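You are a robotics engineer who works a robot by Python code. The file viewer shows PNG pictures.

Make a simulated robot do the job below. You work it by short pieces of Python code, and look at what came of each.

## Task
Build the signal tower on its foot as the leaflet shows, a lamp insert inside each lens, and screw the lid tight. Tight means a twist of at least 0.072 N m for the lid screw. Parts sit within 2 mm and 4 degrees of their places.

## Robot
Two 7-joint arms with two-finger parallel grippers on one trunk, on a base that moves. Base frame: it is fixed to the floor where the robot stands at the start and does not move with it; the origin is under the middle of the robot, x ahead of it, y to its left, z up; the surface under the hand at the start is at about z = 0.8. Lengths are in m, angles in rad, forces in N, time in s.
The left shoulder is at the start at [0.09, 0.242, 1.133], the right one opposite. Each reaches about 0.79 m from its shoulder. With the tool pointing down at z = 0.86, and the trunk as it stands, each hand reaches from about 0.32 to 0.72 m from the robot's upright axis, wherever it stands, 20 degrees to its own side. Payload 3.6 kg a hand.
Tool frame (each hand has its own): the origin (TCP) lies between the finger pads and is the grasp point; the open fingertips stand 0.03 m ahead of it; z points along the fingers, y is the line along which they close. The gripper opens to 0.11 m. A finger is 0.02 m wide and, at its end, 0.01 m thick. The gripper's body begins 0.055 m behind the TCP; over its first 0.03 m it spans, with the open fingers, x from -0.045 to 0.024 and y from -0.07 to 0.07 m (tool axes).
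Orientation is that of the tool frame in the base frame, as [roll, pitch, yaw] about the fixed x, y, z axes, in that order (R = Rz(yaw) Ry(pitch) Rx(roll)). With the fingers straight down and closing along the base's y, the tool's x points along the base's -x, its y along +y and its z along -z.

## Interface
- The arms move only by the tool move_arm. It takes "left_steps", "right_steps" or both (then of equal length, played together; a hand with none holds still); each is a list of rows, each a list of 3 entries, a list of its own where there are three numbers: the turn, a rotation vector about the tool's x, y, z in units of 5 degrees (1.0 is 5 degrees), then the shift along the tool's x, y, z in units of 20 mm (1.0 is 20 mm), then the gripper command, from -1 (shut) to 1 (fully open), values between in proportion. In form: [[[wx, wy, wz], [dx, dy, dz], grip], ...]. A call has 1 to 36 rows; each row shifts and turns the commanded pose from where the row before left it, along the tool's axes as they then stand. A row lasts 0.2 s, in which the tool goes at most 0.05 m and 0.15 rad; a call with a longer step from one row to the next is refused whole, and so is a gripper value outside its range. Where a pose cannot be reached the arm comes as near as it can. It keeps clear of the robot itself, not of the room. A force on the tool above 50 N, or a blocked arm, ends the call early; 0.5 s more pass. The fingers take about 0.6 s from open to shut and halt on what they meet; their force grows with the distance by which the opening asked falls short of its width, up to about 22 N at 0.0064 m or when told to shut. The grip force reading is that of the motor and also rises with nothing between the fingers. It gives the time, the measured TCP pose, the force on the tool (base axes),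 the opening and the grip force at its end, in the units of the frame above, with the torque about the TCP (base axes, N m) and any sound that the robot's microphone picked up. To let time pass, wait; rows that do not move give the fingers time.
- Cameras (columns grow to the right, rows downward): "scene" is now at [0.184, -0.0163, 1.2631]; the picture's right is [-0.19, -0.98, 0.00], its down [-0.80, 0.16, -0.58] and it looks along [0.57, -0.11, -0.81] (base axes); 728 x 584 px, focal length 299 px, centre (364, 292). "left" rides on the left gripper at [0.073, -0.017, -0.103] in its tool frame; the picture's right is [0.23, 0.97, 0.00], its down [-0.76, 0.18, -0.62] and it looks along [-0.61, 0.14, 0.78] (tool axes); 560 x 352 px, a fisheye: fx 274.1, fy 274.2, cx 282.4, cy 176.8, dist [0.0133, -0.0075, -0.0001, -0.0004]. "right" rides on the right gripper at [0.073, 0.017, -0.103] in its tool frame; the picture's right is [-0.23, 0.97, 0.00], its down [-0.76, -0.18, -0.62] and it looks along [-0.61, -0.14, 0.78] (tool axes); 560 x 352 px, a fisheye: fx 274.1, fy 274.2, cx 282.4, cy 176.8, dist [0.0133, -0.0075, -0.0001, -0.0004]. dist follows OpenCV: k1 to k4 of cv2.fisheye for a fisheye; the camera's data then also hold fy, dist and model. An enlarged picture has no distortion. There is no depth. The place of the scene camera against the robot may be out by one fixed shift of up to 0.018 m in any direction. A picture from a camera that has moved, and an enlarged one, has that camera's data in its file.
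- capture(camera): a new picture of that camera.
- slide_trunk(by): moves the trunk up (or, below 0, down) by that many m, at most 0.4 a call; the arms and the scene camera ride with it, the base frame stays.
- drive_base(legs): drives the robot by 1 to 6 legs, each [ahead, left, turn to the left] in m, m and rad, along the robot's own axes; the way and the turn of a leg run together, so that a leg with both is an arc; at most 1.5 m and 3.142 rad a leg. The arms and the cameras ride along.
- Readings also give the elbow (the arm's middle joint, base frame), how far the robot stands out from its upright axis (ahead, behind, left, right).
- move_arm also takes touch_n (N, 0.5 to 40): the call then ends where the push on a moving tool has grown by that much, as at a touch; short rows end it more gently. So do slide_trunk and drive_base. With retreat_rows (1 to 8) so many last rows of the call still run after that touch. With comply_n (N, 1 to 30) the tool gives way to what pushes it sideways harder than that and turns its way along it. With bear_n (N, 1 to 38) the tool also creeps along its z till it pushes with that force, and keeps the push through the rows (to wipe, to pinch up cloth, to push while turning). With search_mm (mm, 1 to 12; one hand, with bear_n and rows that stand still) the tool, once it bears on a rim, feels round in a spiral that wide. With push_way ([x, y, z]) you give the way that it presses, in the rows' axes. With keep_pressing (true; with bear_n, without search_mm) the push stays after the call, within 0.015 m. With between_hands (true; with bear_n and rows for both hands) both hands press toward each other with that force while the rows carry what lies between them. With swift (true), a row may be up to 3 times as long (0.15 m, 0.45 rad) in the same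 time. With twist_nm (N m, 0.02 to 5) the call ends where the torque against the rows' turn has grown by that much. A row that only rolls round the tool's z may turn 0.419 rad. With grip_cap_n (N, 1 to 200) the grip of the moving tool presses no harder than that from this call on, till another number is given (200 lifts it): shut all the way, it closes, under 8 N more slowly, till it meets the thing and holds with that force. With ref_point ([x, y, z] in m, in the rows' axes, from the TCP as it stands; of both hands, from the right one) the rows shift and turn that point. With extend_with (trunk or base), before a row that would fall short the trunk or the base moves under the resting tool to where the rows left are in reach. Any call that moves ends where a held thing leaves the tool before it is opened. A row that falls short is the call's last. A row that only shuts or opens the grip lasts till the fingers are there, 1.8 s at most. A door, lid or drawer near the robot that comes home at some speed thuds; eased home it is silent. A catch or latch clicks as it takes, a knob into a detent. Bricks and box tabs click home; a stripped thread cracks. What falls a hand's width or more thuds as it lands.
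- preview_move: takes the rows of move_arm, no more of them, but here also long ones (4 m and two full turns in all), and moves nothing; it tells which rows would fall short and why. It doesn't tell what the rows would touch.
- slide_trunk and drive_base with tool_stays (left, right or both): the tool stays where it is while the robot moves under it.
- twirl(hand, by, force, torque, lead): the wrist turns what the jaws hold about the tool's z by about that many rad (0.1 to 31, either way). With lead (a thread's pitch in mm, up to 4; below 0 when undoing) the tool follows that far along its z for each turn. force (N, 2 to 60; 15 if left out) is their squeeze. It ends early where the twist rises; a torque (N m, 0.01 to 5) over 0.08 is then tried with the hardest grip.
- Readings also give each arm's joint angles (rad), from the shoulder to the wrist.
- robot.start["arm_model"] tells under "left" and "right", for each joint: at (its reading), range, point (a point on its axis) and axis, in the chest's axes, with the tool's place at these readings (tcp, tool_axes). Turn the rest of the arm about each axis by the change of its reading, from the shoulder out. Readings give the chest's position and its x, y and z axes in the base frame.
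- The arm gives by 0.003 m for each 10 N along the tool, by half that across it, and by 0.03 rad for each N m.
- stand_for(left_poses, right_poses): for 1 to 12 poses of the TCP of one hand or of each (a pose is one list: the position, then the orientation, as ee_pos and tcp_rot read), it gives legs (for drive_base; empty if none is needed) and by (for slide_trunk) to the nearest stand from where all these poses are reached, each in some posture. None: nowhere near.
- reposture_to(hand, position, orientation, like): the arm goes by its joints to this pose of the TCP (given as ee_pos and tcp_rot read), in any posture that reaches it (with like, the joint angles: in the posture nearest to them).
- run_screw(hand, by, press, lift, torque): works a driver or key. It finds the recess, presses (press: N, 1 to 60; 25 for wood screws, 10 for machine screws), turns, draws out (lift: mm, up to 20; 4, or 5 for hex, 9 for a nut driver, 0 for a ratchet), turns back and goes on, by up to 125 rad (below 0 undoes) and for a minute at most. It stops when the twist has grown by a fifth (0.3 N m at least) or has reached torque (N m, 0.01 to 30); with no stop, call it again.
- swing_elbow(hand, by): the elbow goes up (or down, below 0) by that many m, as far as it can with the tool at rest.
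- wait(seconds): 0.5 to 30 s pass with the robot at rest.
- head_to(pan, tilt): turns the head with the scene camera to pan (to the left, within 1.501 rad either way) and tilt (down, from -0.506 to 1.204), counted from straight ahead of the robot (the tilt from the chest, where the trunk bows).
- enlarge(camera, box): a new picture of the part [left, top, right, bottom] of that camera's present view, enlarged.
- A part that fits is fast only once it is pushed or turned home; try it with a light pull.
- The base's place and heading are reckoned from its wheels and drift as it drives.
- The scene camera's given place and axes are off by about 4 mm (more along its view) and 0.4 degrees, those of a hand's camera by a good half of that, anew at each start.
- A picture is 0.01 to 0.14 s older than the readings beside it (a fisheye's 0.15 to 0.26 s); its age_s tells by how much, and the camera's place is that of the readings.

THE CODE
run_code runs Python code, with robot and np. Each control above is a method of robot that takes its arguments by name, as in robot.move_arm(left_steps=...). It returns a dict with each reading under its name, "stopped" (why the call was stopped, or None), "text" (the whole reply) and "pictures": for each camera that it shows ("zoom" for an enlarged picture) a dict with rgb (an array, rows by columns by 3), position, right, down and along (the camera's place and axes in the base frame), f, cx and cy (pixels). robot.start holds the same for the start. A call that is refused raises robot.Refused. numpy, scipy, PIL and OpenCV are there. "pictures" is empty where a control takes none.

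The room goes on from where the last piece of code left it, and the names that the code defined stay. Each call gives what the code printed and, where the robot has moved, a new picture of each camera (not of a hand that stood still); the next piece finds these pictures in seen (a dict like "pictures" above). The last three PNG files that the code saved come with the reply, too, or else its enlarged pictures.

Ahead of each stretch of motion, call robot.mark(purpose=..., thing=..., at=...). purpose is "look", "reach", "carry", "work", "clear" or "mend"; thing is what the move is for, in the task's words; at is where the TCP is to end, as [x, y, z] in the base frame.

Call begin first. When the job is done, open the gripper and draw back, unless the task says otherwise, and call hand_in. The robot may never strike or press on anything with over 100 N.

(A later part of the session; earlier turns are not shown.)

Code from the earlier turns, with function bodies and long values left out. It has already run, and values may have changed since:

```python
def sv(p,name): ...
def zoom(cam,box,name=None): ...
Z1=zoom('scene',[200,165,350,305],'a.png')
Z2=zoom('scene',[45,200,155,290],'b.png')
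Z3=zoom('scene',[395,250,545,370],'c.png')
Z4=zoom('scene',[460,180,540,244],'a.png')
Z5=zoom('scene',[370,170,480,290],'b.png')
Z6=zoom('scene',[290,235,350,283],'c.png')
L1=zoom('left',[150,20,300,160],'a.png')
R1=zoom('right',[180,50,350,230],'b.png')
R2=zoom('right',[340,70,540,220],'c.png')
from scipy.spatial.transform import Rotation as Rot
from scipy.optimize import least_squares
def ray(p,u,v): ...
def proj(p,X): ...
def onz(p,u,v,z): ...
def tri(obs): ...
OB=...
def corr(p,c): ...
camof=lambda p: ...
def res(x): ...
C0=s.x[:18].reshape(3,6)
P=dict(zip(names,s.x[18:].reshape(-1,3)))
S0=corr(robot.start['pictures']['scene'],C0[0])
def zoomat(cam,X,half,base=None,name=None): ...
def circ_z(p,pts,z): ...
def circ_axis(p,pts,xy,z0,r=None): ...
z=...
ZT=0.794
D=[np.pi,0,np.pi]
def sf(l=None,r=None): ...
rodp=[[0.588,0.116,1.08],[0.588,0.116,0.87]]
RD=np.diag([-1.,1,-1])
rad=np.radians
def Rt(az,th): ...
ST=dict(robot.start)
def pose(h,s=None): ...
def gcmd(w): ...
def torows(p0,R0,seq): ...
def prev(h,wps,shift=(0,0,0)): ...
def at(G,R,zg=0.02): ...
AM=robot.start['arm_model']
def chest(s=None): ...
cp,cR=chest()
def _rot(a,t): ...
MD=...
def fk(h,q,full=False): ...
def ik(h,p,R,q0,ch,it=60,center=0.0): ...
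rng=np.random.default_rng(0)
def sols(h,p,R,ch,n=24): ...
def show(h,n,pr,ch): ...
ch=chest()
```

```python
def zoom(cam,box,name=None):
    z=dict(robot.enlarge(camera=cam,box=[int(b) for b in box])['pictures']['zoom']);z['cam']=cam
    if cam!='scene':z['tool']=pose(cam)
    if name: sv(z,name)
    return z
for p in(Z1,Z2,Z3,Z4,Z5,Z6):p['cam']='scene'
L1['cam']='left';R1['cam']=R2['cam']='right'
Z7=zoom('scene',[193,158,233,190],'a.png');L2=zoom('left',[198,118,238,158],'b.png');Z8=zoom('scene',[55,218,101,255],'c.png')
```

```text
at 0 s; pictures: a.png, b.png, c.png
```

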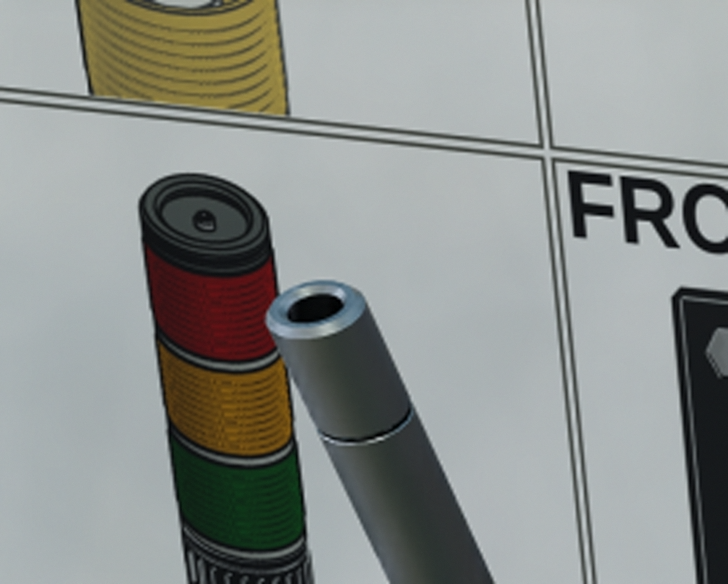

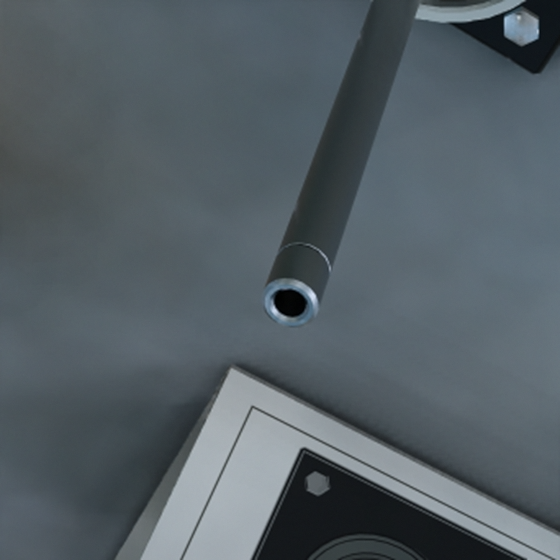

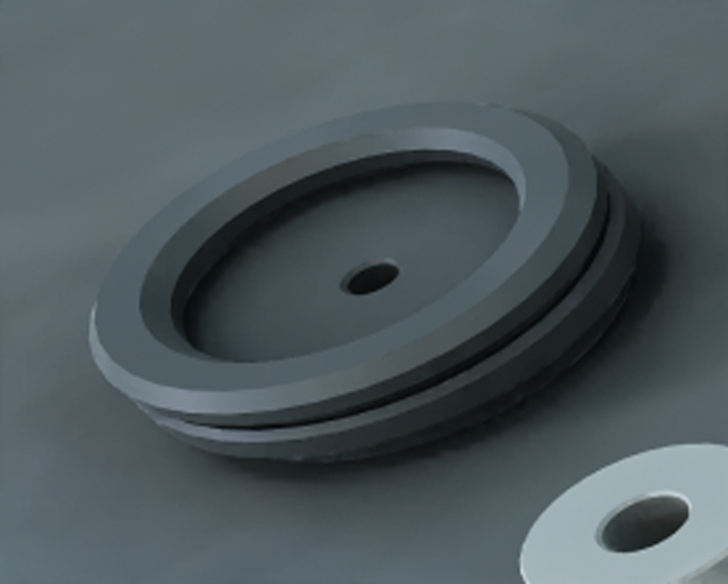

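```python
from scipy.spatial.transform import Slerp
GR={'left':1.0,'right':1.0}
def upd(r):
    for k,v in r.items():
        if k not in('pictures','text'):ST[k]=v
    return r
def brief(r,hs=('left','right')):
    print('t',r.get('time_s'),'stopped:',r['stopped'])
    for h in hs:
        if h+'_ee_pos' in r:print(' ',h,'p',r[h+'_ee_pos'],'rot',r[h+'_tcp_rot'],'F',r[h+'_wrist_force'],'T',r[h+'_wrist_torque'],'w',r[h+'_grip_width'],r[h+'_grip_force'],'q',r[h+'_joint angles'])
    for k in r:
        if k not in robot.start:print('  *',k,r[k])
    print('  chest',r.get('chest position'))
def dense(p0,R0,wps,blend=0.04):
    Ps=[p0]+[np.array(w[0],float) for w in wps];Rs=[R0]+[w[1] for w in wps]
    L=[max(np.linalg.norm(Ps[i+1]-Ps[i]),0.3*Rot.from_matrix(Rs[i].T@Rs[i+1]).magnitude(),1e-6) for i in range(len(wps))]
    S=np.r_[0,np.cumsum(L)];sl=Slerp(S,Rot.from_matrix(np.array(Rs)));Ps=np.array(Ps)
    lin=lambda s:np.array([np.interp(s,S,Ps[:,k]) for k in range(3)])
    def f(s):
        s=min(max(s,0),S[-1])
        for i in range(1,len(S)-1):
            b=min(blend,L[i-1]/2,L[i]/2)
            if abs(s-S[i])<b:
                t=(s-S[i]+b)/(2*b);return (1-t)**2*lin(S[i]-b)+2*t*(1-t)*Ps[i]+t*t*lin(S[i]+b),sl(s).as_matrix()
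        return lin(s),sl(s).as_matrix()
    return f,S[-1]
def prof(n):
    w=np.minimum(1,np.minimum(np.arange(n)+0.7,np.arange(n)[::-1]+0.5)/2.5);return np.cumsum(w)/w.sum()
def plan(paths,v=0.04,grip=None,blend=0.04,n=None,gspan=(0,1),hold=0):
    fs={h:dense(*pose(h),w,blend) for h,w in paths.items()}
    if n is None:
        Lm=max(L for f,L in fs.values());n=1
        while np.diff(np.r_[0,prof(n)]).max()*Lm>v:n+=1
    out={}
    for h,(f,L) in fs.items():
        g0=GR[h];g1=g0 if not grip or h not in grip else gcmd(grip[h])
        seq=[(*f(s*L),g0+(g1-g0)*np.clip((s-gspan[0])/(gspan[1]-gspan[0]),0,1)) for s in prof(n)]
        out[h+'_steps']=torows(*pose(h),seq+[seq[-1]]*hold)
    return out
def go(paths,v=0.04,grip=None,blend=0.04,n=None,gspan=(0,1),hold=0,check=True,dry=False,**kw):
    rows=plan(paths,v,grip,blend,n,gspan,hold)
    if check or dry:
        t=robot.preview_move(**rows)['text']
        if dry or 'fall short' in t:print('PREVIEW',len(list(rows.values())[0]),t);return None
    r=upd(robot.move_arm(**rows,**kw))
    for h in paths:GR[h]=rows[h+'_steps'][-1][2]
    brief(r,list(paths));return r
def grip(h,w,**kw):
    g=gcmd(w);r=upd(robot.move_arm(**{h+'_steps':[[[0,0,0],[0,0,0],g]]},**kw));GR[h]=g;brief(r,[h]);return r
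def mark(pu,th,p):robot.mark(purpose=pu,thing=th,at=[float(x) for x in p])
TH=44
RC=Rt(0,TH);pre=at([0.668,0.3995,0.8205],RC,0.10)
mark('reach','lamp insert',pre[0])
r=go({'left':[(np.array([0.52,0.28,1.10]),Rt(0,20)),pre]},grip={'left':0.06})
```

```text
t 3.0 stopped: None
  left p [0.5984, 0.4, 0.8938] rot [3.14, 0.77, 3.14] F [0.7, -0.1, 0.7] T [-0.03, -0.01, -0.01] w 0.0608 0.1 q [1.48, 1.241, -1.538, 1.798, 1.08, -0.885, 1.105]
  * left joints allow a turn about the tool's z of [4.363, -1.92]
  chest [0.07, 0.001, 1.136]
at 3 s; pictures: scene, left
```

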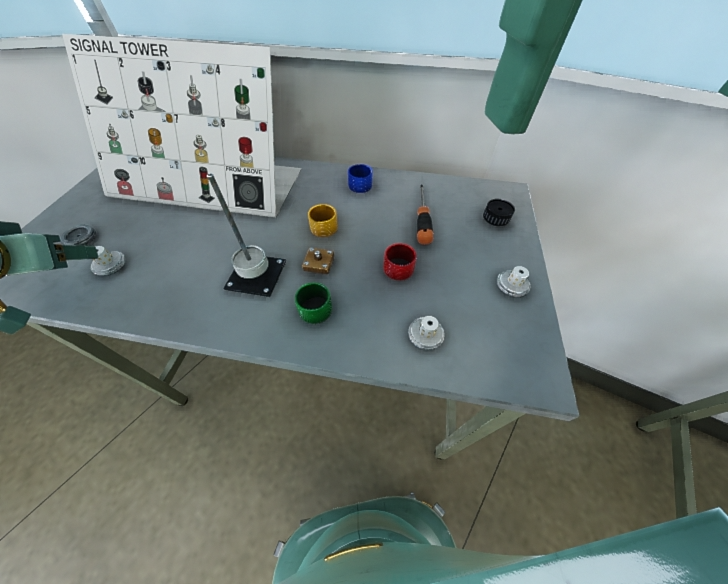

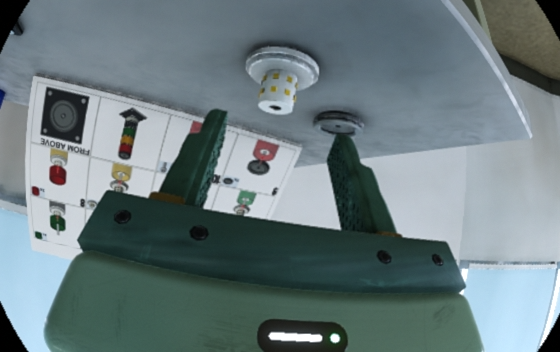

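```python
zoom('scene',[105,52,185,116],'a.png');L3=zoom('left',[235,25,375,165],'b.png');Z9=zoom('scene',[0,205,150,345],'c.png')
```

```text
at 3 s; pictures: a.png, b.png, c.png
```

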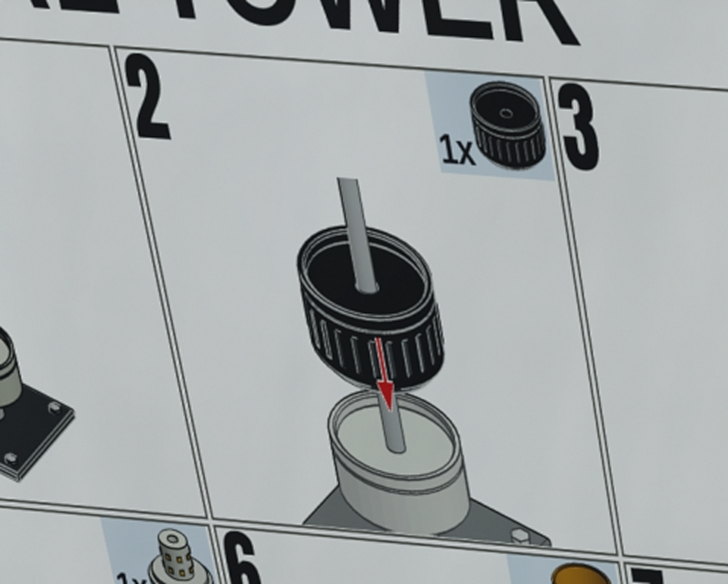

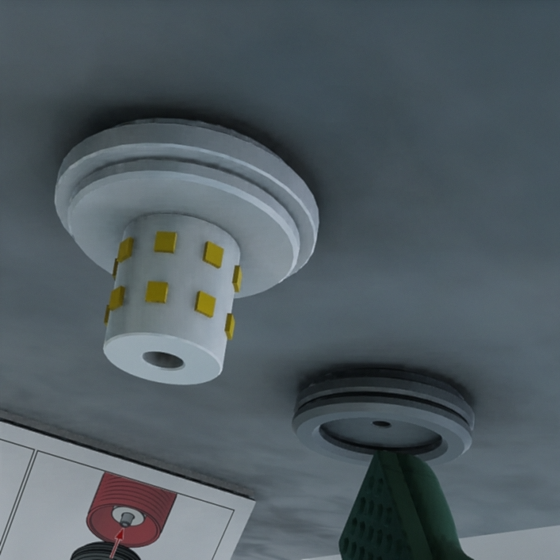

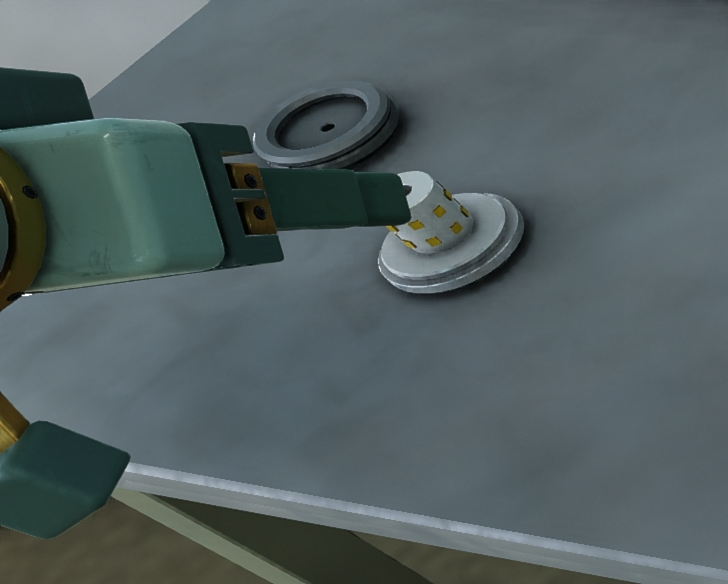

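```python
CAL={'scene':np.zeros(6),'left':np.zeros(6),'right':np.zeros(6)}
def cc(p,c=None):
    c=CAL[p['cam']] if c is None else c
    M=np.array([p['right'],p['down'],p['along']]).T;q=dict(p)
    q['position']=np.array(p['position'])+M@c[:3];M=M@Rot.from_rotvec(c[3:]).as_matrix()
    q['right'],q['down'],q['along']=M.T;return q
OB['rod']=[(Z7,315,305),(L2,290.5,304.5)]
OB['C'].append((L3,164,360.5));OB['lid']=[(Z8,370,277),(R2,419,342),(L3,381.5,424)]
SAME=[('A','B'),('A','C'),('fb1','fb2'),('fb1','fb3'),('hb1','hb2'),('hb1','hb3'),('hb1','hb4')]
EXTRA=[]
def BA(verbose=True):
    global P
    names=list(OB);X0=np.array([P[k] if k in P else tri([(cc(p),u,v) for p,u,v in OB[k]])[0] for k in names]);cn=list(CAL)
    def res(x,pr=False):
        c=dict(zip(cn,x[:18].reshape(3,6)));X=dict(zip(names,x[18:].reshape(-1,3)));r=[]
        for k in names:
            o=[]
            for p,u,v in OB[k]:
                d=np.linalg.norm(X[k]-p['position'])
                e=(proj(cc(p,c[p['cam']]),X[k])[0]-[u,v])/p['f']
                r+=list(e/np.sqrt((0.7/p['f'])**2+(0.0003/d)**2+(0.0003 if p['cam']=='scene' else 0.0012)**2));o.append(p['cam'][0]+'%.1f'%(np.linalg.norm(e)*d*1000))
            if pr:print(k,X[k],sd[18:].reshape(-1,3)[names.index(k)],*o)
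        r+=list(c['scene'][:3]/0.01)+list(c['scene'][3:]/0.005)
        for i in('left','right'):r+=list(c[i][:3]/0.002)+list(c[i][3:]/0.003)
        for a,b in SAME:r.append((X[a][2]-X[b][2])/0.0003)
        r+=list((X['rod'][:2]-X['rodb'][:2])/0.0004)
        for f in EXTRA:r+=list(f(c,X))
        return np.array(r)
    s=least_squares(res,np.r_[np.concatenate([CAL[k] for k in cn]),X0.ravel()],x_scale=0.001,loss='soft_l1',f_scale=2)
    sd=np.sqrt(np.diag(np.linalg.inv(s.jac.T@s.jac)))
    for i,k in enumerate(cn):CAL[k]=s.x[6*i:6*i+6];print(k,CAL[k],sd[6*i:6*i+6])
    P=dict(zip(names,s.x[18:].reshape(-1,3)));print('cost',s.cost)
    if verbose:res(s.x,True)
BA()
p,R=pose('left')
def intool(pic,u,v,h,y):
    p,R=pose(h);o,d=ray(cc(pic),u,v);o=R.T@(o-p);d=R.T@d;return o+d*(y-o[1])/d[1]
for uv,y in [((130,457),-0.005),((50,539),-0.03),((90,510),-0.017),((40,421),-0.03),((80,76),0),((0,68),0),((410,222),-0.035),((400,174),-0.035),((284,260),-0.06),((247,125),-0.06)]:print(uv,intool(Z9,*uv,'left',y))
```

```text
scene [ 0.0005  0.0037  0.0188  0.0014 -0.0015 -0.0017] [0.002  0.0022 0.0019 0.0031 0.0022 0.0022]
left [-0.0007 -0.0004 -0.0025 -0.0006  0.0008  0.0018] [0.0017 0.0017 0.0017 0.0024 0.0025 0.0026]
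right [ 0.0012  0.0001 -0.0002 -0.0011 -0.0013 -0.0007] [0.0018 0.0017 0.0017 0.0026 0.0022 0.0023]
cost 11.875140442812036
rod [0.5842 0.1149 1.0121] [0.0017 0.0018 0.0015] s0.2 l0.3
fb1 [0.5381 0.0952 0.8075] [0.0017 0.0018 0.002 ] s0.3 l0.7 r0.1
fb2 [0.5641 0.1603 0.8076] [0.0018 0.0019 0.002 ] s0.2 l0.5 r0.6
fb3 [0.604  0.0693 0.8075] [0.0019 0.0018 0.002 ] s0.1 l0.2
screw [ 0.5913 -0.0062  0.8296] [0.0021 0.0018 0.0024] s0.5 l0.7 r2.9
hb1 [ 0.5671 -0.0161  0.8168] [0.002  0.0018 0.0022] s0.1 l0.2
hb2 [0.5803 0.0175 0.8168] [0.002  0.0018 0.0022] s0.1 l0.2
hb3 [0.6135 0.004  0.8168] [0.0021 0.0018 0.0022] s0.1 l0.3
hb4 [ 0.6005 -0.0292  0.8167] [0.0021 0.0018 0.0022] s0.2 l0.3
A [ 0.3991 -0.1629  0.8402] [0.0018 0.0018 0.0015] s0.2 r0.9
B [ 0.4673 -0.3531  0.8402] [0.002  0.0023 0.0015] s0.1 r0.2
buz [ 0.6485 -0.4077  0.8245] [0.005  0.0042 0.0047] s0.0 r0.2
tip [ 0.7838 -0.2758  0.8107] [0.0066 0.0032 0.0051] s0.1 r0.6
hole [ 0.6078 -0.2239  0.8316] [0.0038 0.0024 0.0038] s0.1 r0.3
C [0.6634 0.3955 0.8402] [0.0022 0.0018 0.0014] s0.1 r2.0 l0.2
lid [0.7529 0.4758 0.8099] [0.0032 0.0022 0.0016] s0.1 r3.9 l0.2
rodb [0.5841 0.1149 0.8452] [0.0017 0.0018 0.002 ] s0.2 l0.4
(130, 457) [ 0.0788 -0.005  -0.07  ]
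(50, 539) [ 0.095  -0.03   -0.1284]
(90, 510) [ 0.0912 -0.017  -0.1008]
(40, 421) [ 0.061  -0.03   -0.1206]
(80, 76) [-0.0498  0.     -0.0405]
(0, 68) [-0.0501  0.     -0.066 ]
(410, 222) [ 0.0072 -0.035   0.0392]
(400, 174) [-0.0126 -0.035   0.041 ]
(284, 260) [ 0.0211 -0.06   -0.0604]
(247, 125) [-0.0244 -0.06   -0.0594]
at 3 s; pictures: none, as the robot has not moved
```

```python
RB=Rt(12,TH);preB=at([0.6475,-0.407,0.818],RB,0.11)
q0=np.array(ST['right_joint angles'])
qB,e,el=ik('right',*preB,[1.2,1.1,-1.1,1.7,0.9,-0.9,0.9],chest(),center=1.0);print(qB,e,el)
for s in np.linspace(0,1,11):
    T,R=fk('right',q0+(qB-q0)*s);cp,cR=chest();print(cp+cR@T,cp+cR@(T+R@[0.09,0.017,-0.09]),(cR@R)[:,2])
show('right','pre',preB,chest())
show('right','g',at([0.6475,-0.407,0.818],RB),chest())
```

```text
[ 1.1316  1.3456 -1.1428  1.7789  1.3637 -0.7726  0.5377] 1.5002214587172486e-06 [ 0.173  -0.5388  1.0853]
[ 0.308  -0.1587  1.2145] [ 0.218  -0.142   1.3046] [-0.0002  0.0016 -1.    ]
[ 0.3107 -0.1363  1.204 ] [ 0.2445 -0.1326  1.3139] [-0.1988  0.2542 -0.9465]
[ 0.3143 -0.1111  1.2113] [ 0.2823 -0.1256  1.3348] [-0.372   0.5281 -0.7634]
[ 0.3328 -0.0928  1.236 ] [ 0.3418 -0.1319  1.358 ] [-0.4412  0.7719 -0.4577]
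[ 0.3766 -0.0911  1.2659] [ 0.4237 -0.1597  1.3637] [-0.3448  0.9334 -0.0992]
[ 0.446  -0.1126  1.2814] [ 0.5127 -0.21    1.332 ] [-0.078   0.9764  0.2015]
[ 0.5276 -0.1585  1.2638] [ 0.5826 -0.2743  1.2562] [0.2926 0.8941 0.3393]
[ 0.5991 -0.2234  1.2047] [ 0.6096 -0.3388  1.1493] [0.6497 0.7139 0.2614]
[ 0.6375 -0.2967  1.1103] [ 0.5859 -0.3897  1.0384] [ 0.872   0.4894 -0.0072]
[ 0.6287 -0.3664  0.9997] [ 0.5231 -0.4204  0.9503] [ 0.8831  0.283  -0.3744]
[ 0.5728 -0.4229  0.8971] [ 0.4448 -0.4327  0.8993] [ 0.6795  0.1444 -0.7194]
right pre
   0.21 [ 1.98 -0.19  2.14  1.78 -0.45 -1.5  -1.62] [ 0.4  -0.21  1.18]
   0.73 [ 0.58  0.34  0.4   1.78  1.21 -1.92  0.18] [ 0.22 -0.36  0.87]
   0.25 [ 0.46  0.85 -0.01  1.78 -2.61  1.41  2.71] [ 0.17 -0.48  0.94]
   0.22 [ 2.   -0.18  2.16  1.78  1.82  1.49  0.64] [ 0.4  -0.21  1.19]
right g
   0.19 [ 1.69 -0.22  2.    1.45 -0.3  -1.4  -1.43] [ 0.4 -0.2  1.1]
   1.06 [ 0.64  0.72 -0.22  1.45  1.19 -1.2   0.18] [ 0.22 -0.44  0.93]
   0.28 [ 1.75  1.06 -2.1   1.45 -1.99  0.34 -2.72] [ 0.26 -0.5   1.11]
at 3 s; pictures: none, as the robot has not moved
```

```python
qB,e,el=ik('right',*preB,[0.7,0.9,-0.45,1.78,1.25,-1.3,0.25],chest());print(qB,e,el)
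eul=lambda R:[float(x) for x in Rot.from_matrix(R).as_euler('xyz')]
fl=lambda a:[float(x) for x in a]
mark('reach','black buzzer module',preB[0])
r=upd(robot.reposture_to(hand='right',position=fl(preB[0]),orientation=eul(preB[1]),like=fl(qB)));brief(r)
def zat(cam,X,half,name=None):
    b=dict(robot.capture(camera=cam)['pictures'][cam]);b['cam']=cam
    u,v=proj(cc(b),X)[0];H,W=b['rgb'].shape[:2];hw=half*(1.246 if cam=='scene' else 1)
    u=np.clip(u,hw,W-hw);v=np.clip(v,half,H-half)
    return zoom(cam,[max(0,round(u-hw)),max(0,round(v-half)),min(W,round(u+hw)),min(H,round(v+half))],name)
R3=zat('right',[0.648,-0.407,0.818],55,'a.png')
```

```text
[ 0.5143  1.0804 -0.2599  1.7789  1.3605 -1.1544  0.4344] 2.999828383160104e-06 [ 0.1636 -0.5123  0.9953]
t 7.8 stopped: None
  left p [0.5982, 0.4, 0.8952] rot [-3.141, 0.77, -3.141] F [0.2, 0.1, -1.0] T [0.0, -0.02, 0.0] w 0.0608 0.1 q [1.478, 1.241, -1.539, 1.798, 1.079, -0.885, 1.105]
  right p [0.5732, -0.4239, 0.8974] rot [-3.141, 0.77, -2.933] F [-0.3, -0.3, -0.5] T [-0.01, 0.02, -0.02] w 0.1098 0.1 q [0.515, 1.1, -0.279, 1.787, 1.358, -1.129, 0.443]
  chest [0.07, 0.0009, 1.1359]
at 8 s; pictures: scene, right, a.png
```

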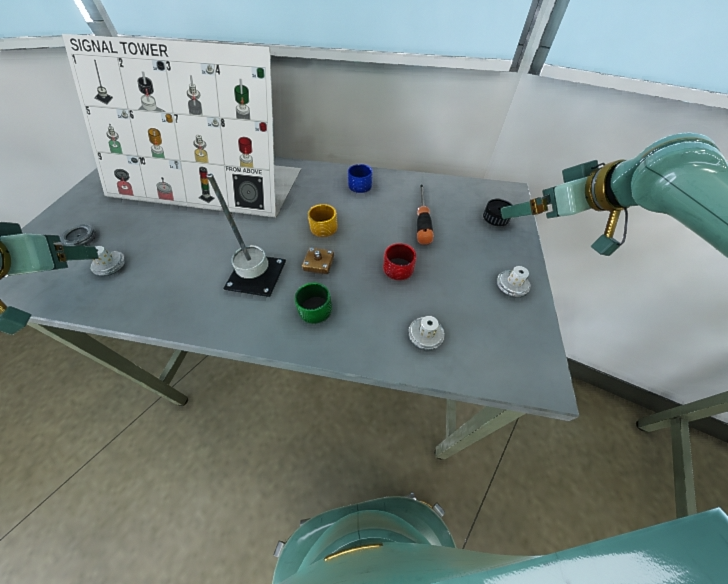

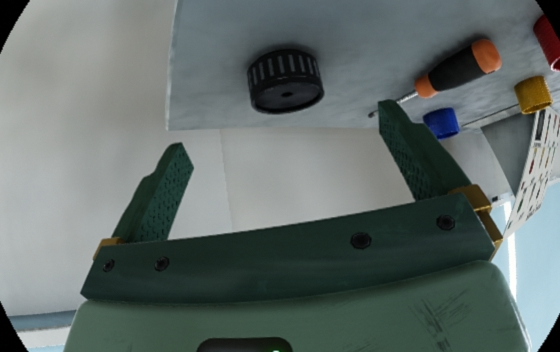

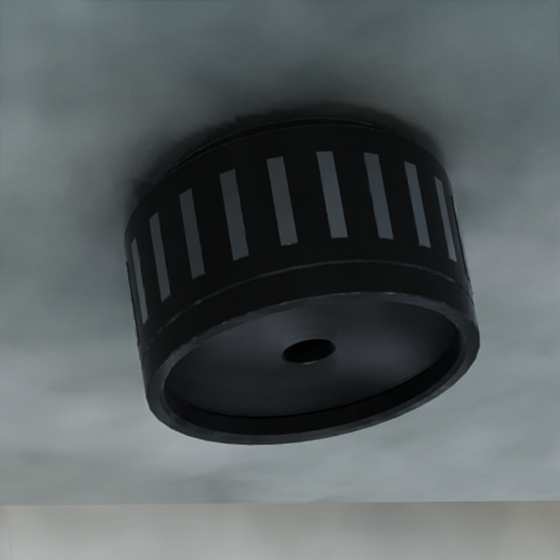

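```python
R4=zoom('right',[355,10,515,150],'a.png');Z10=zoom('scene',[490,145,640,265],'b.png');R5=zoom('right',[125,125,215,215],'c.png')
OB['buz'].append((R3,309,351.5))
p,R=pose('right');s=seen['right'];print(R.T@(s['position']-p),R.T@s['along'],R.T@s['right'])
p,R=pose('right',robot.start);s=robot.start['pictures']['right'];print(R.T@(s['position']-p),R.T@s['along'],R.T@s['right'])
print(seen['scene']['position'],seen['scene']['along'],Z9['position'],Z9['along'])
```

```text
[ 0.0731  0.018  -0.1017] [-0.6066 -0.1404  0.7826] [-0.227   0.974  -0.0012]
[ 0.0728  0.0164 -0.1041] [-0.6085 -0.1431  0.7805] [-0.2274  0.9738  0.0011]
[ 0.184  -0.0163  1.2629] [ 0.5702 -0.1127 -0.8137] [ 0.1839 -0.0161  1.2631] [ 0.5702 -0.1128 -0.8137]
at 8 s; pictures: a.png, b.png, c.png
```

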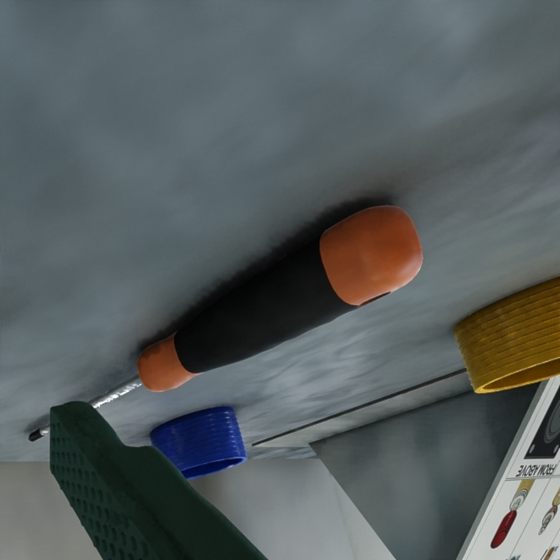

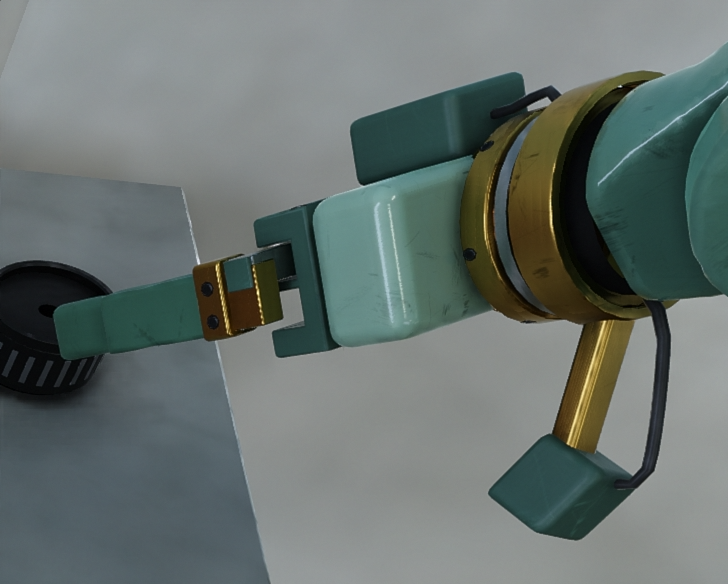

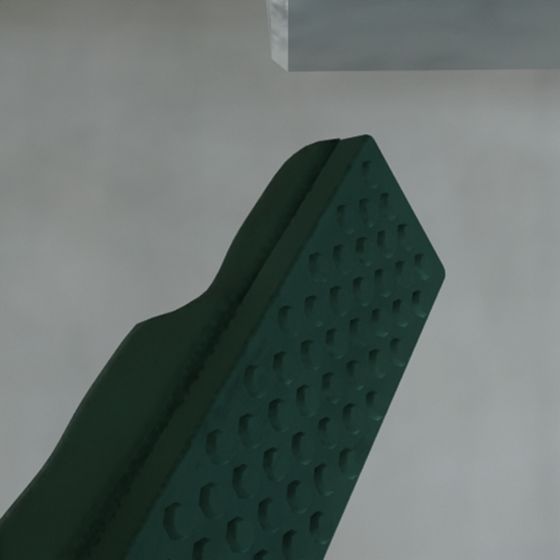

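```python
l=robot.capture(camera='left')['pictures']['left'];print(l['position'],L3['position'],l['along'],l['right'])
print('cmd',pre[0]+pre[1]@[0.073,-0.017,-0.103],pre[1].T@l['along'],pre[1].T@l['right'])
s=seen['right'];print(s['position'],'cmd',preB[0]+preB[1]@[0.073,0.017,-0.103],preB[1].T@s['along'],preB[1].T@s['right'])
R6=zoom('right',[355,85,445,175],'a.png');L4=zoom('left',[165,95,255,185],'b.png');L5=zoom('left',[300,120,390,210],'c.png')
```

```text
[0.4727 0.3824 0.9179] [0.4728 0.3825 0.9184] [ 0.9804  0.139  -0.1399] [-0.1607  0.9742 -0.1583]
cmd [0.4745 0.3825 0.9158] [-0.6081  0.139   0.7817] [0.2256 0.9742 0.0022]
[ 0.4489 -0.4317  0.9195] cmd [ 0.4479 -0.4321  0.9205] [-0.6081 -0.1417  0.7812] [-0.2276  0.9738 -0.0006]
at 8 s; pictures: a.png, b.png, c.png
```

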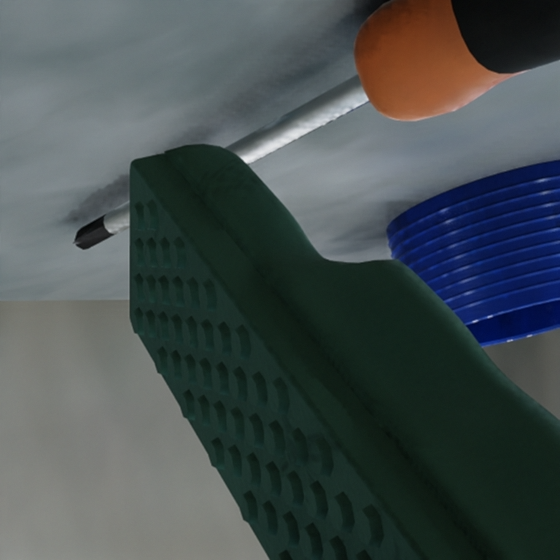

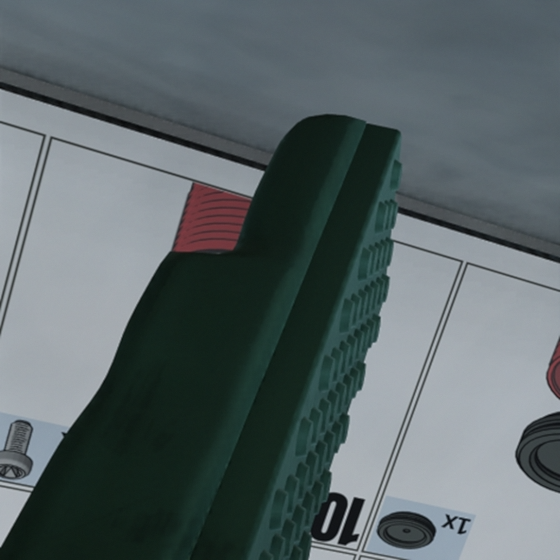

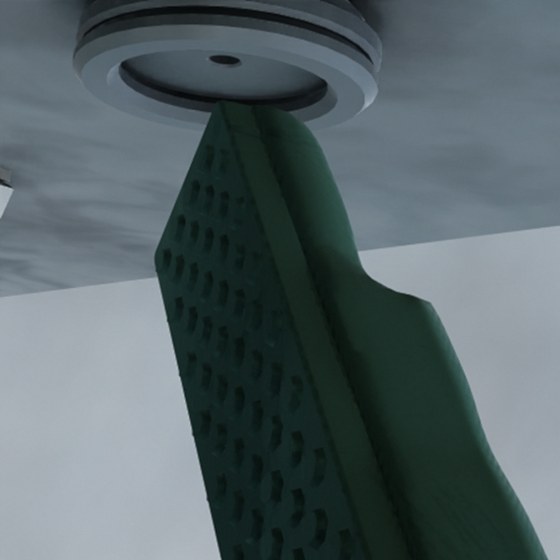

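```python
MNT={}
for h,sg in(('left',1),('right',-1)):
    al=np.array([-0.608,0.1417*sg,0.7812]);al/=np.linalg.norm(al);ri=np.array([0.1417*sg,0.608,0]);ri/=np.linalg.norm(ri)
    MNT[h]=(np.array([0.0728,-0.017*sg,-0.103]),np.array([ri,np.cross(al,ri),al]).T)
def cam2tool(h,pic):
    M=Rot.from_matrix(np.array([pic['right'],pic['down'],pic['along']]).T).as_matrix();R=M@MNT[h][1].T
    return np.array(pic['position'])-R@MNT[h][0],R
def rpose(h,s=None):
    s=s or ST
    return np.array(s[h+'_ee_pos'],float),Rot.from_euler('xyz',s[h+'_tcp_rot']).as_matrix()
PC={}
def pose(h):
    if PC.get(h,(None,))[0]!=ST['time_s']:PC[h]=(ST['time_s'],cam2tool(h,robot.capture(camera=h)['pictures'][h]))
    p,R=PC[h][1];return p.copy(),R.copy()
for q in(R3,R4,R5,R6):q['tool']=pose('right')
for q in(L4,L5):q['tool']=pose('left')
FING=[(R5,371,133,[.01,-.0552,.03]),(R5,447,274,[-.01,-.0552,.03]),(R6,130,161,[.01,.0552,.03]),(R6,130,322,[-.01,.0552,.03]),(L4,401,130,[.01,-.0307,.03]),(L4,380,318,[-.01,-.0307,.03]),(L5,219,100,[.01,.0307,.03]),(L5,154,260,[-.01,.0307,.03])]
def fshow():
    for p,u,v,X in FING:
        t,R=p['tool'];o,d=ray(cc(p),u,v);o=R.T@(o-t);d=R.T@d;print(p['cam'],o+d*(0.03-o[2])/d[2])
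fshow()
def fres(c,X):
    r=[]
    for p,u,v,Y in FING:
        t,R=p['tool'];r+=list((proj(cc(p,c[p['cam']]),t+R@Y)[0]-[u,v])/p['f']*0.155/0.0004)
    return r
EXTRA[:]=[fres]
OB['tip'].append((R6,74,243))
BA();fshow()
```

```text
right [ 0.0079 -0.0583  0.03  ]
right [-0.012  -0.0584  0.03  ]
right [0.0075 0.0554 0.03  ]
right [-0.0123  0.0554  0.03  ]
left [ 0.0072 -0.0326  0.03  ]
left [-0.0143 -0.0326  0.03  ]
left [0.0071 0.0297 0.03  ]
left [-0.0123  0.0297  0.03  ]
scene [-0.0008  0.0061  0.0202  0.003  -0.0017 -0.0037] [0.0013 0.0015 0.001  0.0026 0.0019 0.0017]
left [ 0.0015 -0.0029 -0.002  -0.0025 -0.0005  0.0015] [0.0004 0.0005 0.0008 0.0024 0.0023 0.0022]
right [ 0.0018 -0.0027  0.0021 -0.003   0.0007 -0.002 ] [0.0003 0.0004 0.0005 0.0016 0.0013 0.0017]
cost 23.60373692916722
rod [0.5826 0.1164 1.0105] [0.0011 0.0006 0.001 ] s0.1 l0.3
fb1 [0.537  0.0964 0.8062] [0.0011 0.0007 0.0015] s0.3 l0.5 r0.4
fb2 [0.5629 0.1615 0.8062] [0.0012 0.0008 0.0015] s0.2 l0.4 r0.3
fb3 [0.6028 0.0708 0.8062] [0.0014 0.0007 0.0015] s0.0 l0.0
screw [ 0.5897 -0.0046  0.8289] [0.0016 0.0007 0.0019] s0.5 l0.8 r3.4
hb1 [ 0.5656 -0.0145  0.8162] [0.0014 0.0007 0.0016] s0.1 l0.2
hb2 [0.5787 0.0191 0.8162] [0.0014 0.0007 0.0016] s0.1 l0.2
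hb3 [0.6119 0.0056 0.8162] [0.0016 0.0007 0.0016] s0.1 l0.3
hb4 [ 0.5989 -0.0275  0.8161] [0.0015 0.0007 0.0016] s0.1 l0.3
A [ 0.399  -0.1615  0.8383] [0.0009 0.0007 0.0008] s0.2 r0.8
B [ 0.4677 -0.3517  0.8383] [0.0011 0.001  0.0009] s0.1 r0.4
buz [ 0.645  -0.4027  0.8269] [0.0015 0.0004 0.0007] s0.2 r0.5 r0.2
tip [ 0.7902 -0.2764  0.8048] [0.0014 0.0007 0.0008] s0.1 r2.3 r0.2
hole [ 0.6068 -0.2217  0.831 ] [0.0034 0.0016 0.0033] s0.1 r0.5
C [0.662  0.3969 0.8383] [0.0016 0.0005 0.0007] s0.1 r2.2 l0.3
lid [0.7503 0.4764 0.8087] [0.0026 0.0011 0.0012] s0.1 r4.1 l0.3
rodb [0.5826 0.1163 0.8441] [0.0011 0.0006 0.0014] s0.1 l0.5
right [ 0.0098 -0.0554  0.03  ]
right [-0.0097 -0.0555  0.03  ]
right [0.0097 0.0554 0.03  ]
right [-0.0097  0.0554  0.03  ]
left [ 0.01   -0.0308  0.03  ]
left [-0.0112 -0.0308  0.03  ]
left [0.0099 0.0306 0.03  ]
left [-0.0093  0.0306  0.03  ]
at 8 s; pictures: none, as the robot has not moved
```

```python
OB['ft']=[];P['ft']=np.array([0,0,0.029])
def fres(c,X):
    r=[X['ft'][0]/0.0002,X['ft'][1]/0.0002,(X['ft'][2]-0.0295)/0.001]
    for p,u,v,Y in FING:
        t,R=p['tool'];r+=list((proj(cc(p,c[p['cam']]),t+R@(np.array([Y[0],Y[1],0])+X['ft']))[0]-[u,v])/p['f']*0.155/0.0006)
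    return r
EXTRA[:]=[fres]
for k in OB:OB[k]=[o for o in OB[k] if o[0] is not R2]
BA()
xy=P['buz'][:2];q=cc(R3)
print('rim',circ_axis(q,[(146,398),(180,433),(260,445),(360,427),(450,385),(479,340)],xy,0.83))
print('body bot',circ_axis(q,[(135,212),(190,160),(260,131),(330,123),(400,137),(440,165)],xy,0.805))
print('spig bot',circ_axis(q,[(200,145),(260,124),(320,117),(370,123)],xy,0.8,0.0255))
xy=P['C'][:2];q=cc(L3)
print('C top',circ_axis(q,[(104,350),(130,376),(180,385),(222,368),(190,341),(140,333)],xy,0.83))
print('C colbase',circ_axis(q,[(130,222),(170,213),(210,221),(236,240)],xy,0.81,0.013))
print('C spig top',circ_axis(q,[(70,218),(100,180),(170,169),(240,188),(285,225),(296,262)],xy,0.81))
print('C fl top',circ_axis(q,[(55,205),(90,162),(170,145),(250,166),(305,208),(318,240)],xy,0.81))
print('C fl bot',circ_axis(q,[(90,139),(170,123),(250,143),(305,186)],xy,0.81,0.029))
print('C bot',circ_axis(q,[(130,122),(170,118),(220,126)],xy,0.81,0.025))
for uv in[(165,242),(157,292),(213,255),(205,304)]:
    o,d=ray(q,*uv);t=np.linspace(0.1,0.25,3001);X=o+t[:,None]*d;i=np.argmax(np.hypot(*(X[:,:2]-xy).T)<0.0137);print('led',X[i,2],np.degrees(np.arctan2(*(X[i,:2]-xy)[::-1])))
```

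```text
scene [-0.0034  0.004   0.0192  0.0007  0.0014 -0.0031] [0.0018 0.0017 0.0015 0.0029 0.0024 0.002 ]
left [ 0.0014 -0.0017 -0.0026 -0.0001  0.0001  0.0015] [0.0005 0.0008 0.0011 0.0025 0.0024 0.0023]
right [ 0.0016 -0.0017  0.0008 -0.003   0.0015 -0.001 ] [0.0005 0.0008 0.0009 0.002  0.0022 0.0023]
cost 11.557504827237802
rod [0.5816 0.1167 1.0127] [0.0013 0.0007 0.0013] s0.0 l0.2
fb1 [0.536  0.0968 0.8092] [0.0014 0.0008 0.0021] s0.2 l0.5
fb2 [0.5617 0.1614 0.8093] [0.0015 0.0009 0.0021] s0.2 l0.4
fb3 [0.6014 0.0711 0.8092] [0.0017 0.0008 0.0021] s0.1 l0.1
screw [ 0.5881 -0.0036  0.8325] [0.0018 0.0009 0.0023] s0.3 l0.7
hb1 [ 0.5645 -0.0137  0.8189] [0.0016 0.0009 0.0021] s0.1 l0.2
hb2 [0.5776 0.0197 0.819 ] [0.0016 0.0008 0.0021] s0.1 l0.2
hb3 [0.6106 0.0063 0.8189] [0.0018 0.0008 0.0021] s0.1 l0.3
hb4 [ 0.5977 -0.0267  0.8189] [0.0018 0.0009 0.0021] s0.2 l0.3
A [ 0.3998 -0.1609  0.8387] [0.0012 0.0009 0.001 ] s0.1 r0.4
B [ 0.4684 -0.3518  0.8387] [0.0014 0.0012 0.0011] s0.1 r0.3
buz [ 0.6456 -0.4027  0.8275] [0.0019 0.0006 0.0009] s0.1 r0.6 r0.1
tip [ 0.79   -0.2761  0.8058] [0.0015 0.001  0.0009] s0.1 r1.7 r0.3
hole [ 0.6086 -0.2217  0.8306] [0.0036 0.0017 0.0035] s0.1 r0.5
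C [0.663  0.3972 0.8387] [0.0021 0.0006 0.001 ] s0.0 l0.0
lid [0.7525 0.4773 0.808 ] [0.0033 0.0013 0.0015] s0.0 l0.0
rodb [0.5816 0.1166 0.8467] [0.0013 0.0007 0.0018] s0.1 l0.5
ft [-0.     -0.      0.0284] [0.0002 0.0002 0.0009]
rim (array([0.8323, 0.0288]), np.float64(0.0007246136022034805))
body bot (array([0.8042, 0.0281]), np.float64(0.00025854301408882036))
spig bot (array([0.8011, 0.02  ]), np.float64(0.00041244198240296404))
C top (array([0.8388, 0.0134]), np.float64(0.0008366510433254828))
C colbase (array([0.8119, 0.02  ]), np.float64(0.0003704857785053906))
C spig top (array([0.8104, 0.0252]), np.float64(0.0008913099014034274))
C fl top (array([0.808, 0.029]), np.float64(0.0010078130995388838))
C fl bot (array([0.8033, 0.02  ]), np.float64(0.0005780052132019001))
C bot (array([0.7677, 0.02  ]), np.float64(0.0069317136340525595))
led 0.8189023707063309 -159.4599380291605
led 0.8299147620833098 -160.0133555590049
led 0.8191314140620524 156.5237077785747
led 0.830014958664051 156.52037847117245
at 8 s; pictures: none, as the robot has not moved
```

```python
gB=at([0.6465,-0.4026,0.8205],RB)
mark('reach','black buzzer module',gB[0])
r=go({'right':[gB]},v=0.025,grip={'right':0.08})
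print(pose('right')[0]-gB[0],Rot.from_matrix(pose('right')[1]@RB.T).as_rotvec())
if r and not r['stopped']:
    grip('right',0.0)
    print(pose('right')[0]-gB[0],Rot.from_matrix(pose('right')[1]@RB.T).as_rotvec())
    R7=zat('right',[0.6465,-0.4026,0.8205],75,'a.png')
```

```text
t 9.9 stopped: None
  right p [0.6315, -0.4053, 0.8348] rot [3.139, 0.768, -2.933] F [0.5, -0.3, -0.4] T [-0.02, 0.0, -0.01] w 0.0791 0.1 q [0.688, 0.845, -0.405, 1.484, 1.227, -1.08, 0.278]
  * right joints allow a turn about the tool's z of [4.887, -3.316]
  chest [0.0702, 0.0009, 1.1359]
[-0.0016  0.0001  0.0009] [0.0015 0.0019 0.0001]
t 10.8 stopped: None
  right p [0.6316, -0.4052, 0.8352] rot [3.137, 0.768, -2.933] F [-0.6, -0.8, 0.8] T [0.0, 0.03, 0.0] w 0.057 21.9 q [0.688, 0.845, -0.405, 1.482, 1.227, -1.082, 0.278]
  * left_mean force [0.14, -0.03, 0.35]
  * right_mean force [0.25, -0.02, 0.67]
  * right joints allow a turn about the tool's z of [4.887, -3.316]
  chest [0.07, 0.001, 1.1359]
[-0.0015  0.0002  0.0013] [ 0.0017  0.0021 -0.0001]
at 11 s; pictures: scene, right, a.png
```

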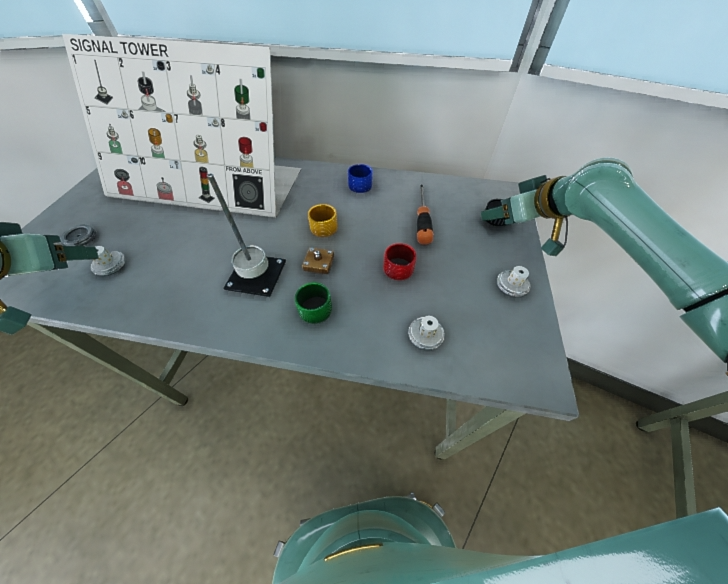

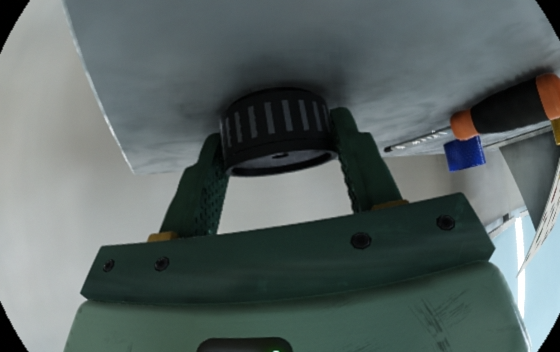

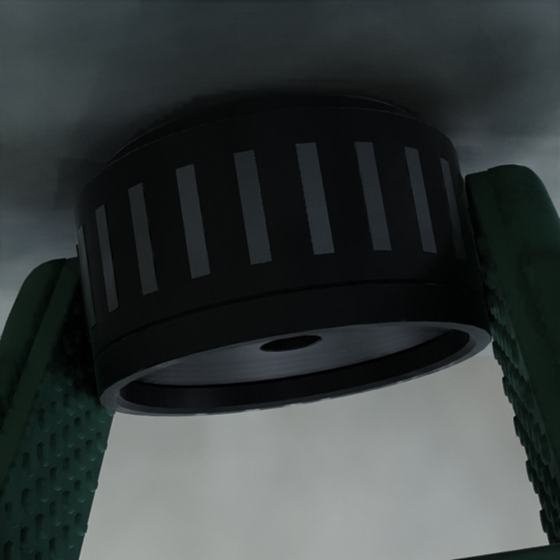

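```python
OB['buz'].append((R7,291,344));BA(False);print(P['buz'],P['rod'])
q=cc(R7);xy=P['buz'][:2]
print('rim',circ_axis(q,[(100,400),(130,414),(220,413),(320,399),(420,376),(480,351),(491,336),(400,323),(280,331),(170,359)],xy,0.83))
def hold(h,X):
    p,R=pose(h);HELD[h]=(R.T@(np.array(X)-p),R.T@np.array([0,0,1.]));print('held at',HELD[h])
def heldpos(h):
    p,R=pose(h);return p+R@HELD[h][0]
def put(h,X,az,th=None):
    R=Rt(az,TH if th is None else th);u=R@HELD[h][1];R=Rot.from_rotvec(np.cross(u,[0,0,1.])).as_matrix()@R
    return np.array(X,float)-R@HELD[h][0],R
HELD={};ZT=0.801
hold('right',[*xy,ZT])
ROD=P['rod'].copy()
w=[put('right',[*xy,0.90],12),put('right',[0.60,-0.15,1.02],30),put('right',[ROD[0]-0.01,ROD[1]-0.04,1.035],43),put('right',[ROD[0],ROD[1],ROD[2]+0.018],45)]
mark('carry','black buzzer module',put('right',[ROD[0],ROD[1],0.847],45)[0])
r=go({'right':w},blend=0.06)
print(heldpos('right')-ROD)
R8=zat('right',ROD+[0,0,0.018],85,'a.png');Z11=zat('scene',ROD+[0,0,0.018],36,'b.png')
```

```text
scene [-0.0037  0.0041  0.0188  0.0007  0.0023 -0.0026] [0.0018 0.0017 0.0014 0.0029 0.0023 0.002 ]
left [ 0.0014 -0.0019 -0.0025 -0.0001 -0.0003  0.0013] [0.0005 0.0007 0.0011 0.0025 0.0024 0.0023]
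right [ 0.0017 -0.002   0.0011 -0.0033  0.0006 -0.0005] [0.0005 0.0007 0.0008 0.002  0.0018 0.0022]
cost 12.893338037413486
[ 0.6444 -0.4027  0.8283] [0.5814 0.1166 1.0128]
rim (array([0.8333, 0.0286]), np.float64(0.0014578009620301105))
held at (array([ 0.0149, -0.0002,  0.0346]), array([-0.6934,  0.0021, -0.7206]))
t 15.8 stopped: None
  right p [0.5725, 0.1077, 1.0631] rot [3.135, 0.767, -2.361] F [0.0, -0.1, -0.6] T [-0.01, 0.01, 0.03] w 0.057 22.4 q [1.447, 0.0, -0.935, 1.553, 1.356, -1.778, 0.995]
  * right joints allow a turn about the tool's z of [2.269, -4.014]
  chest [0.0703, 0.0011, 1.1357]
[-0.0003 -0.0007  0.0177]
at 16 s; pictures: scene, right, a.png, b.png
```

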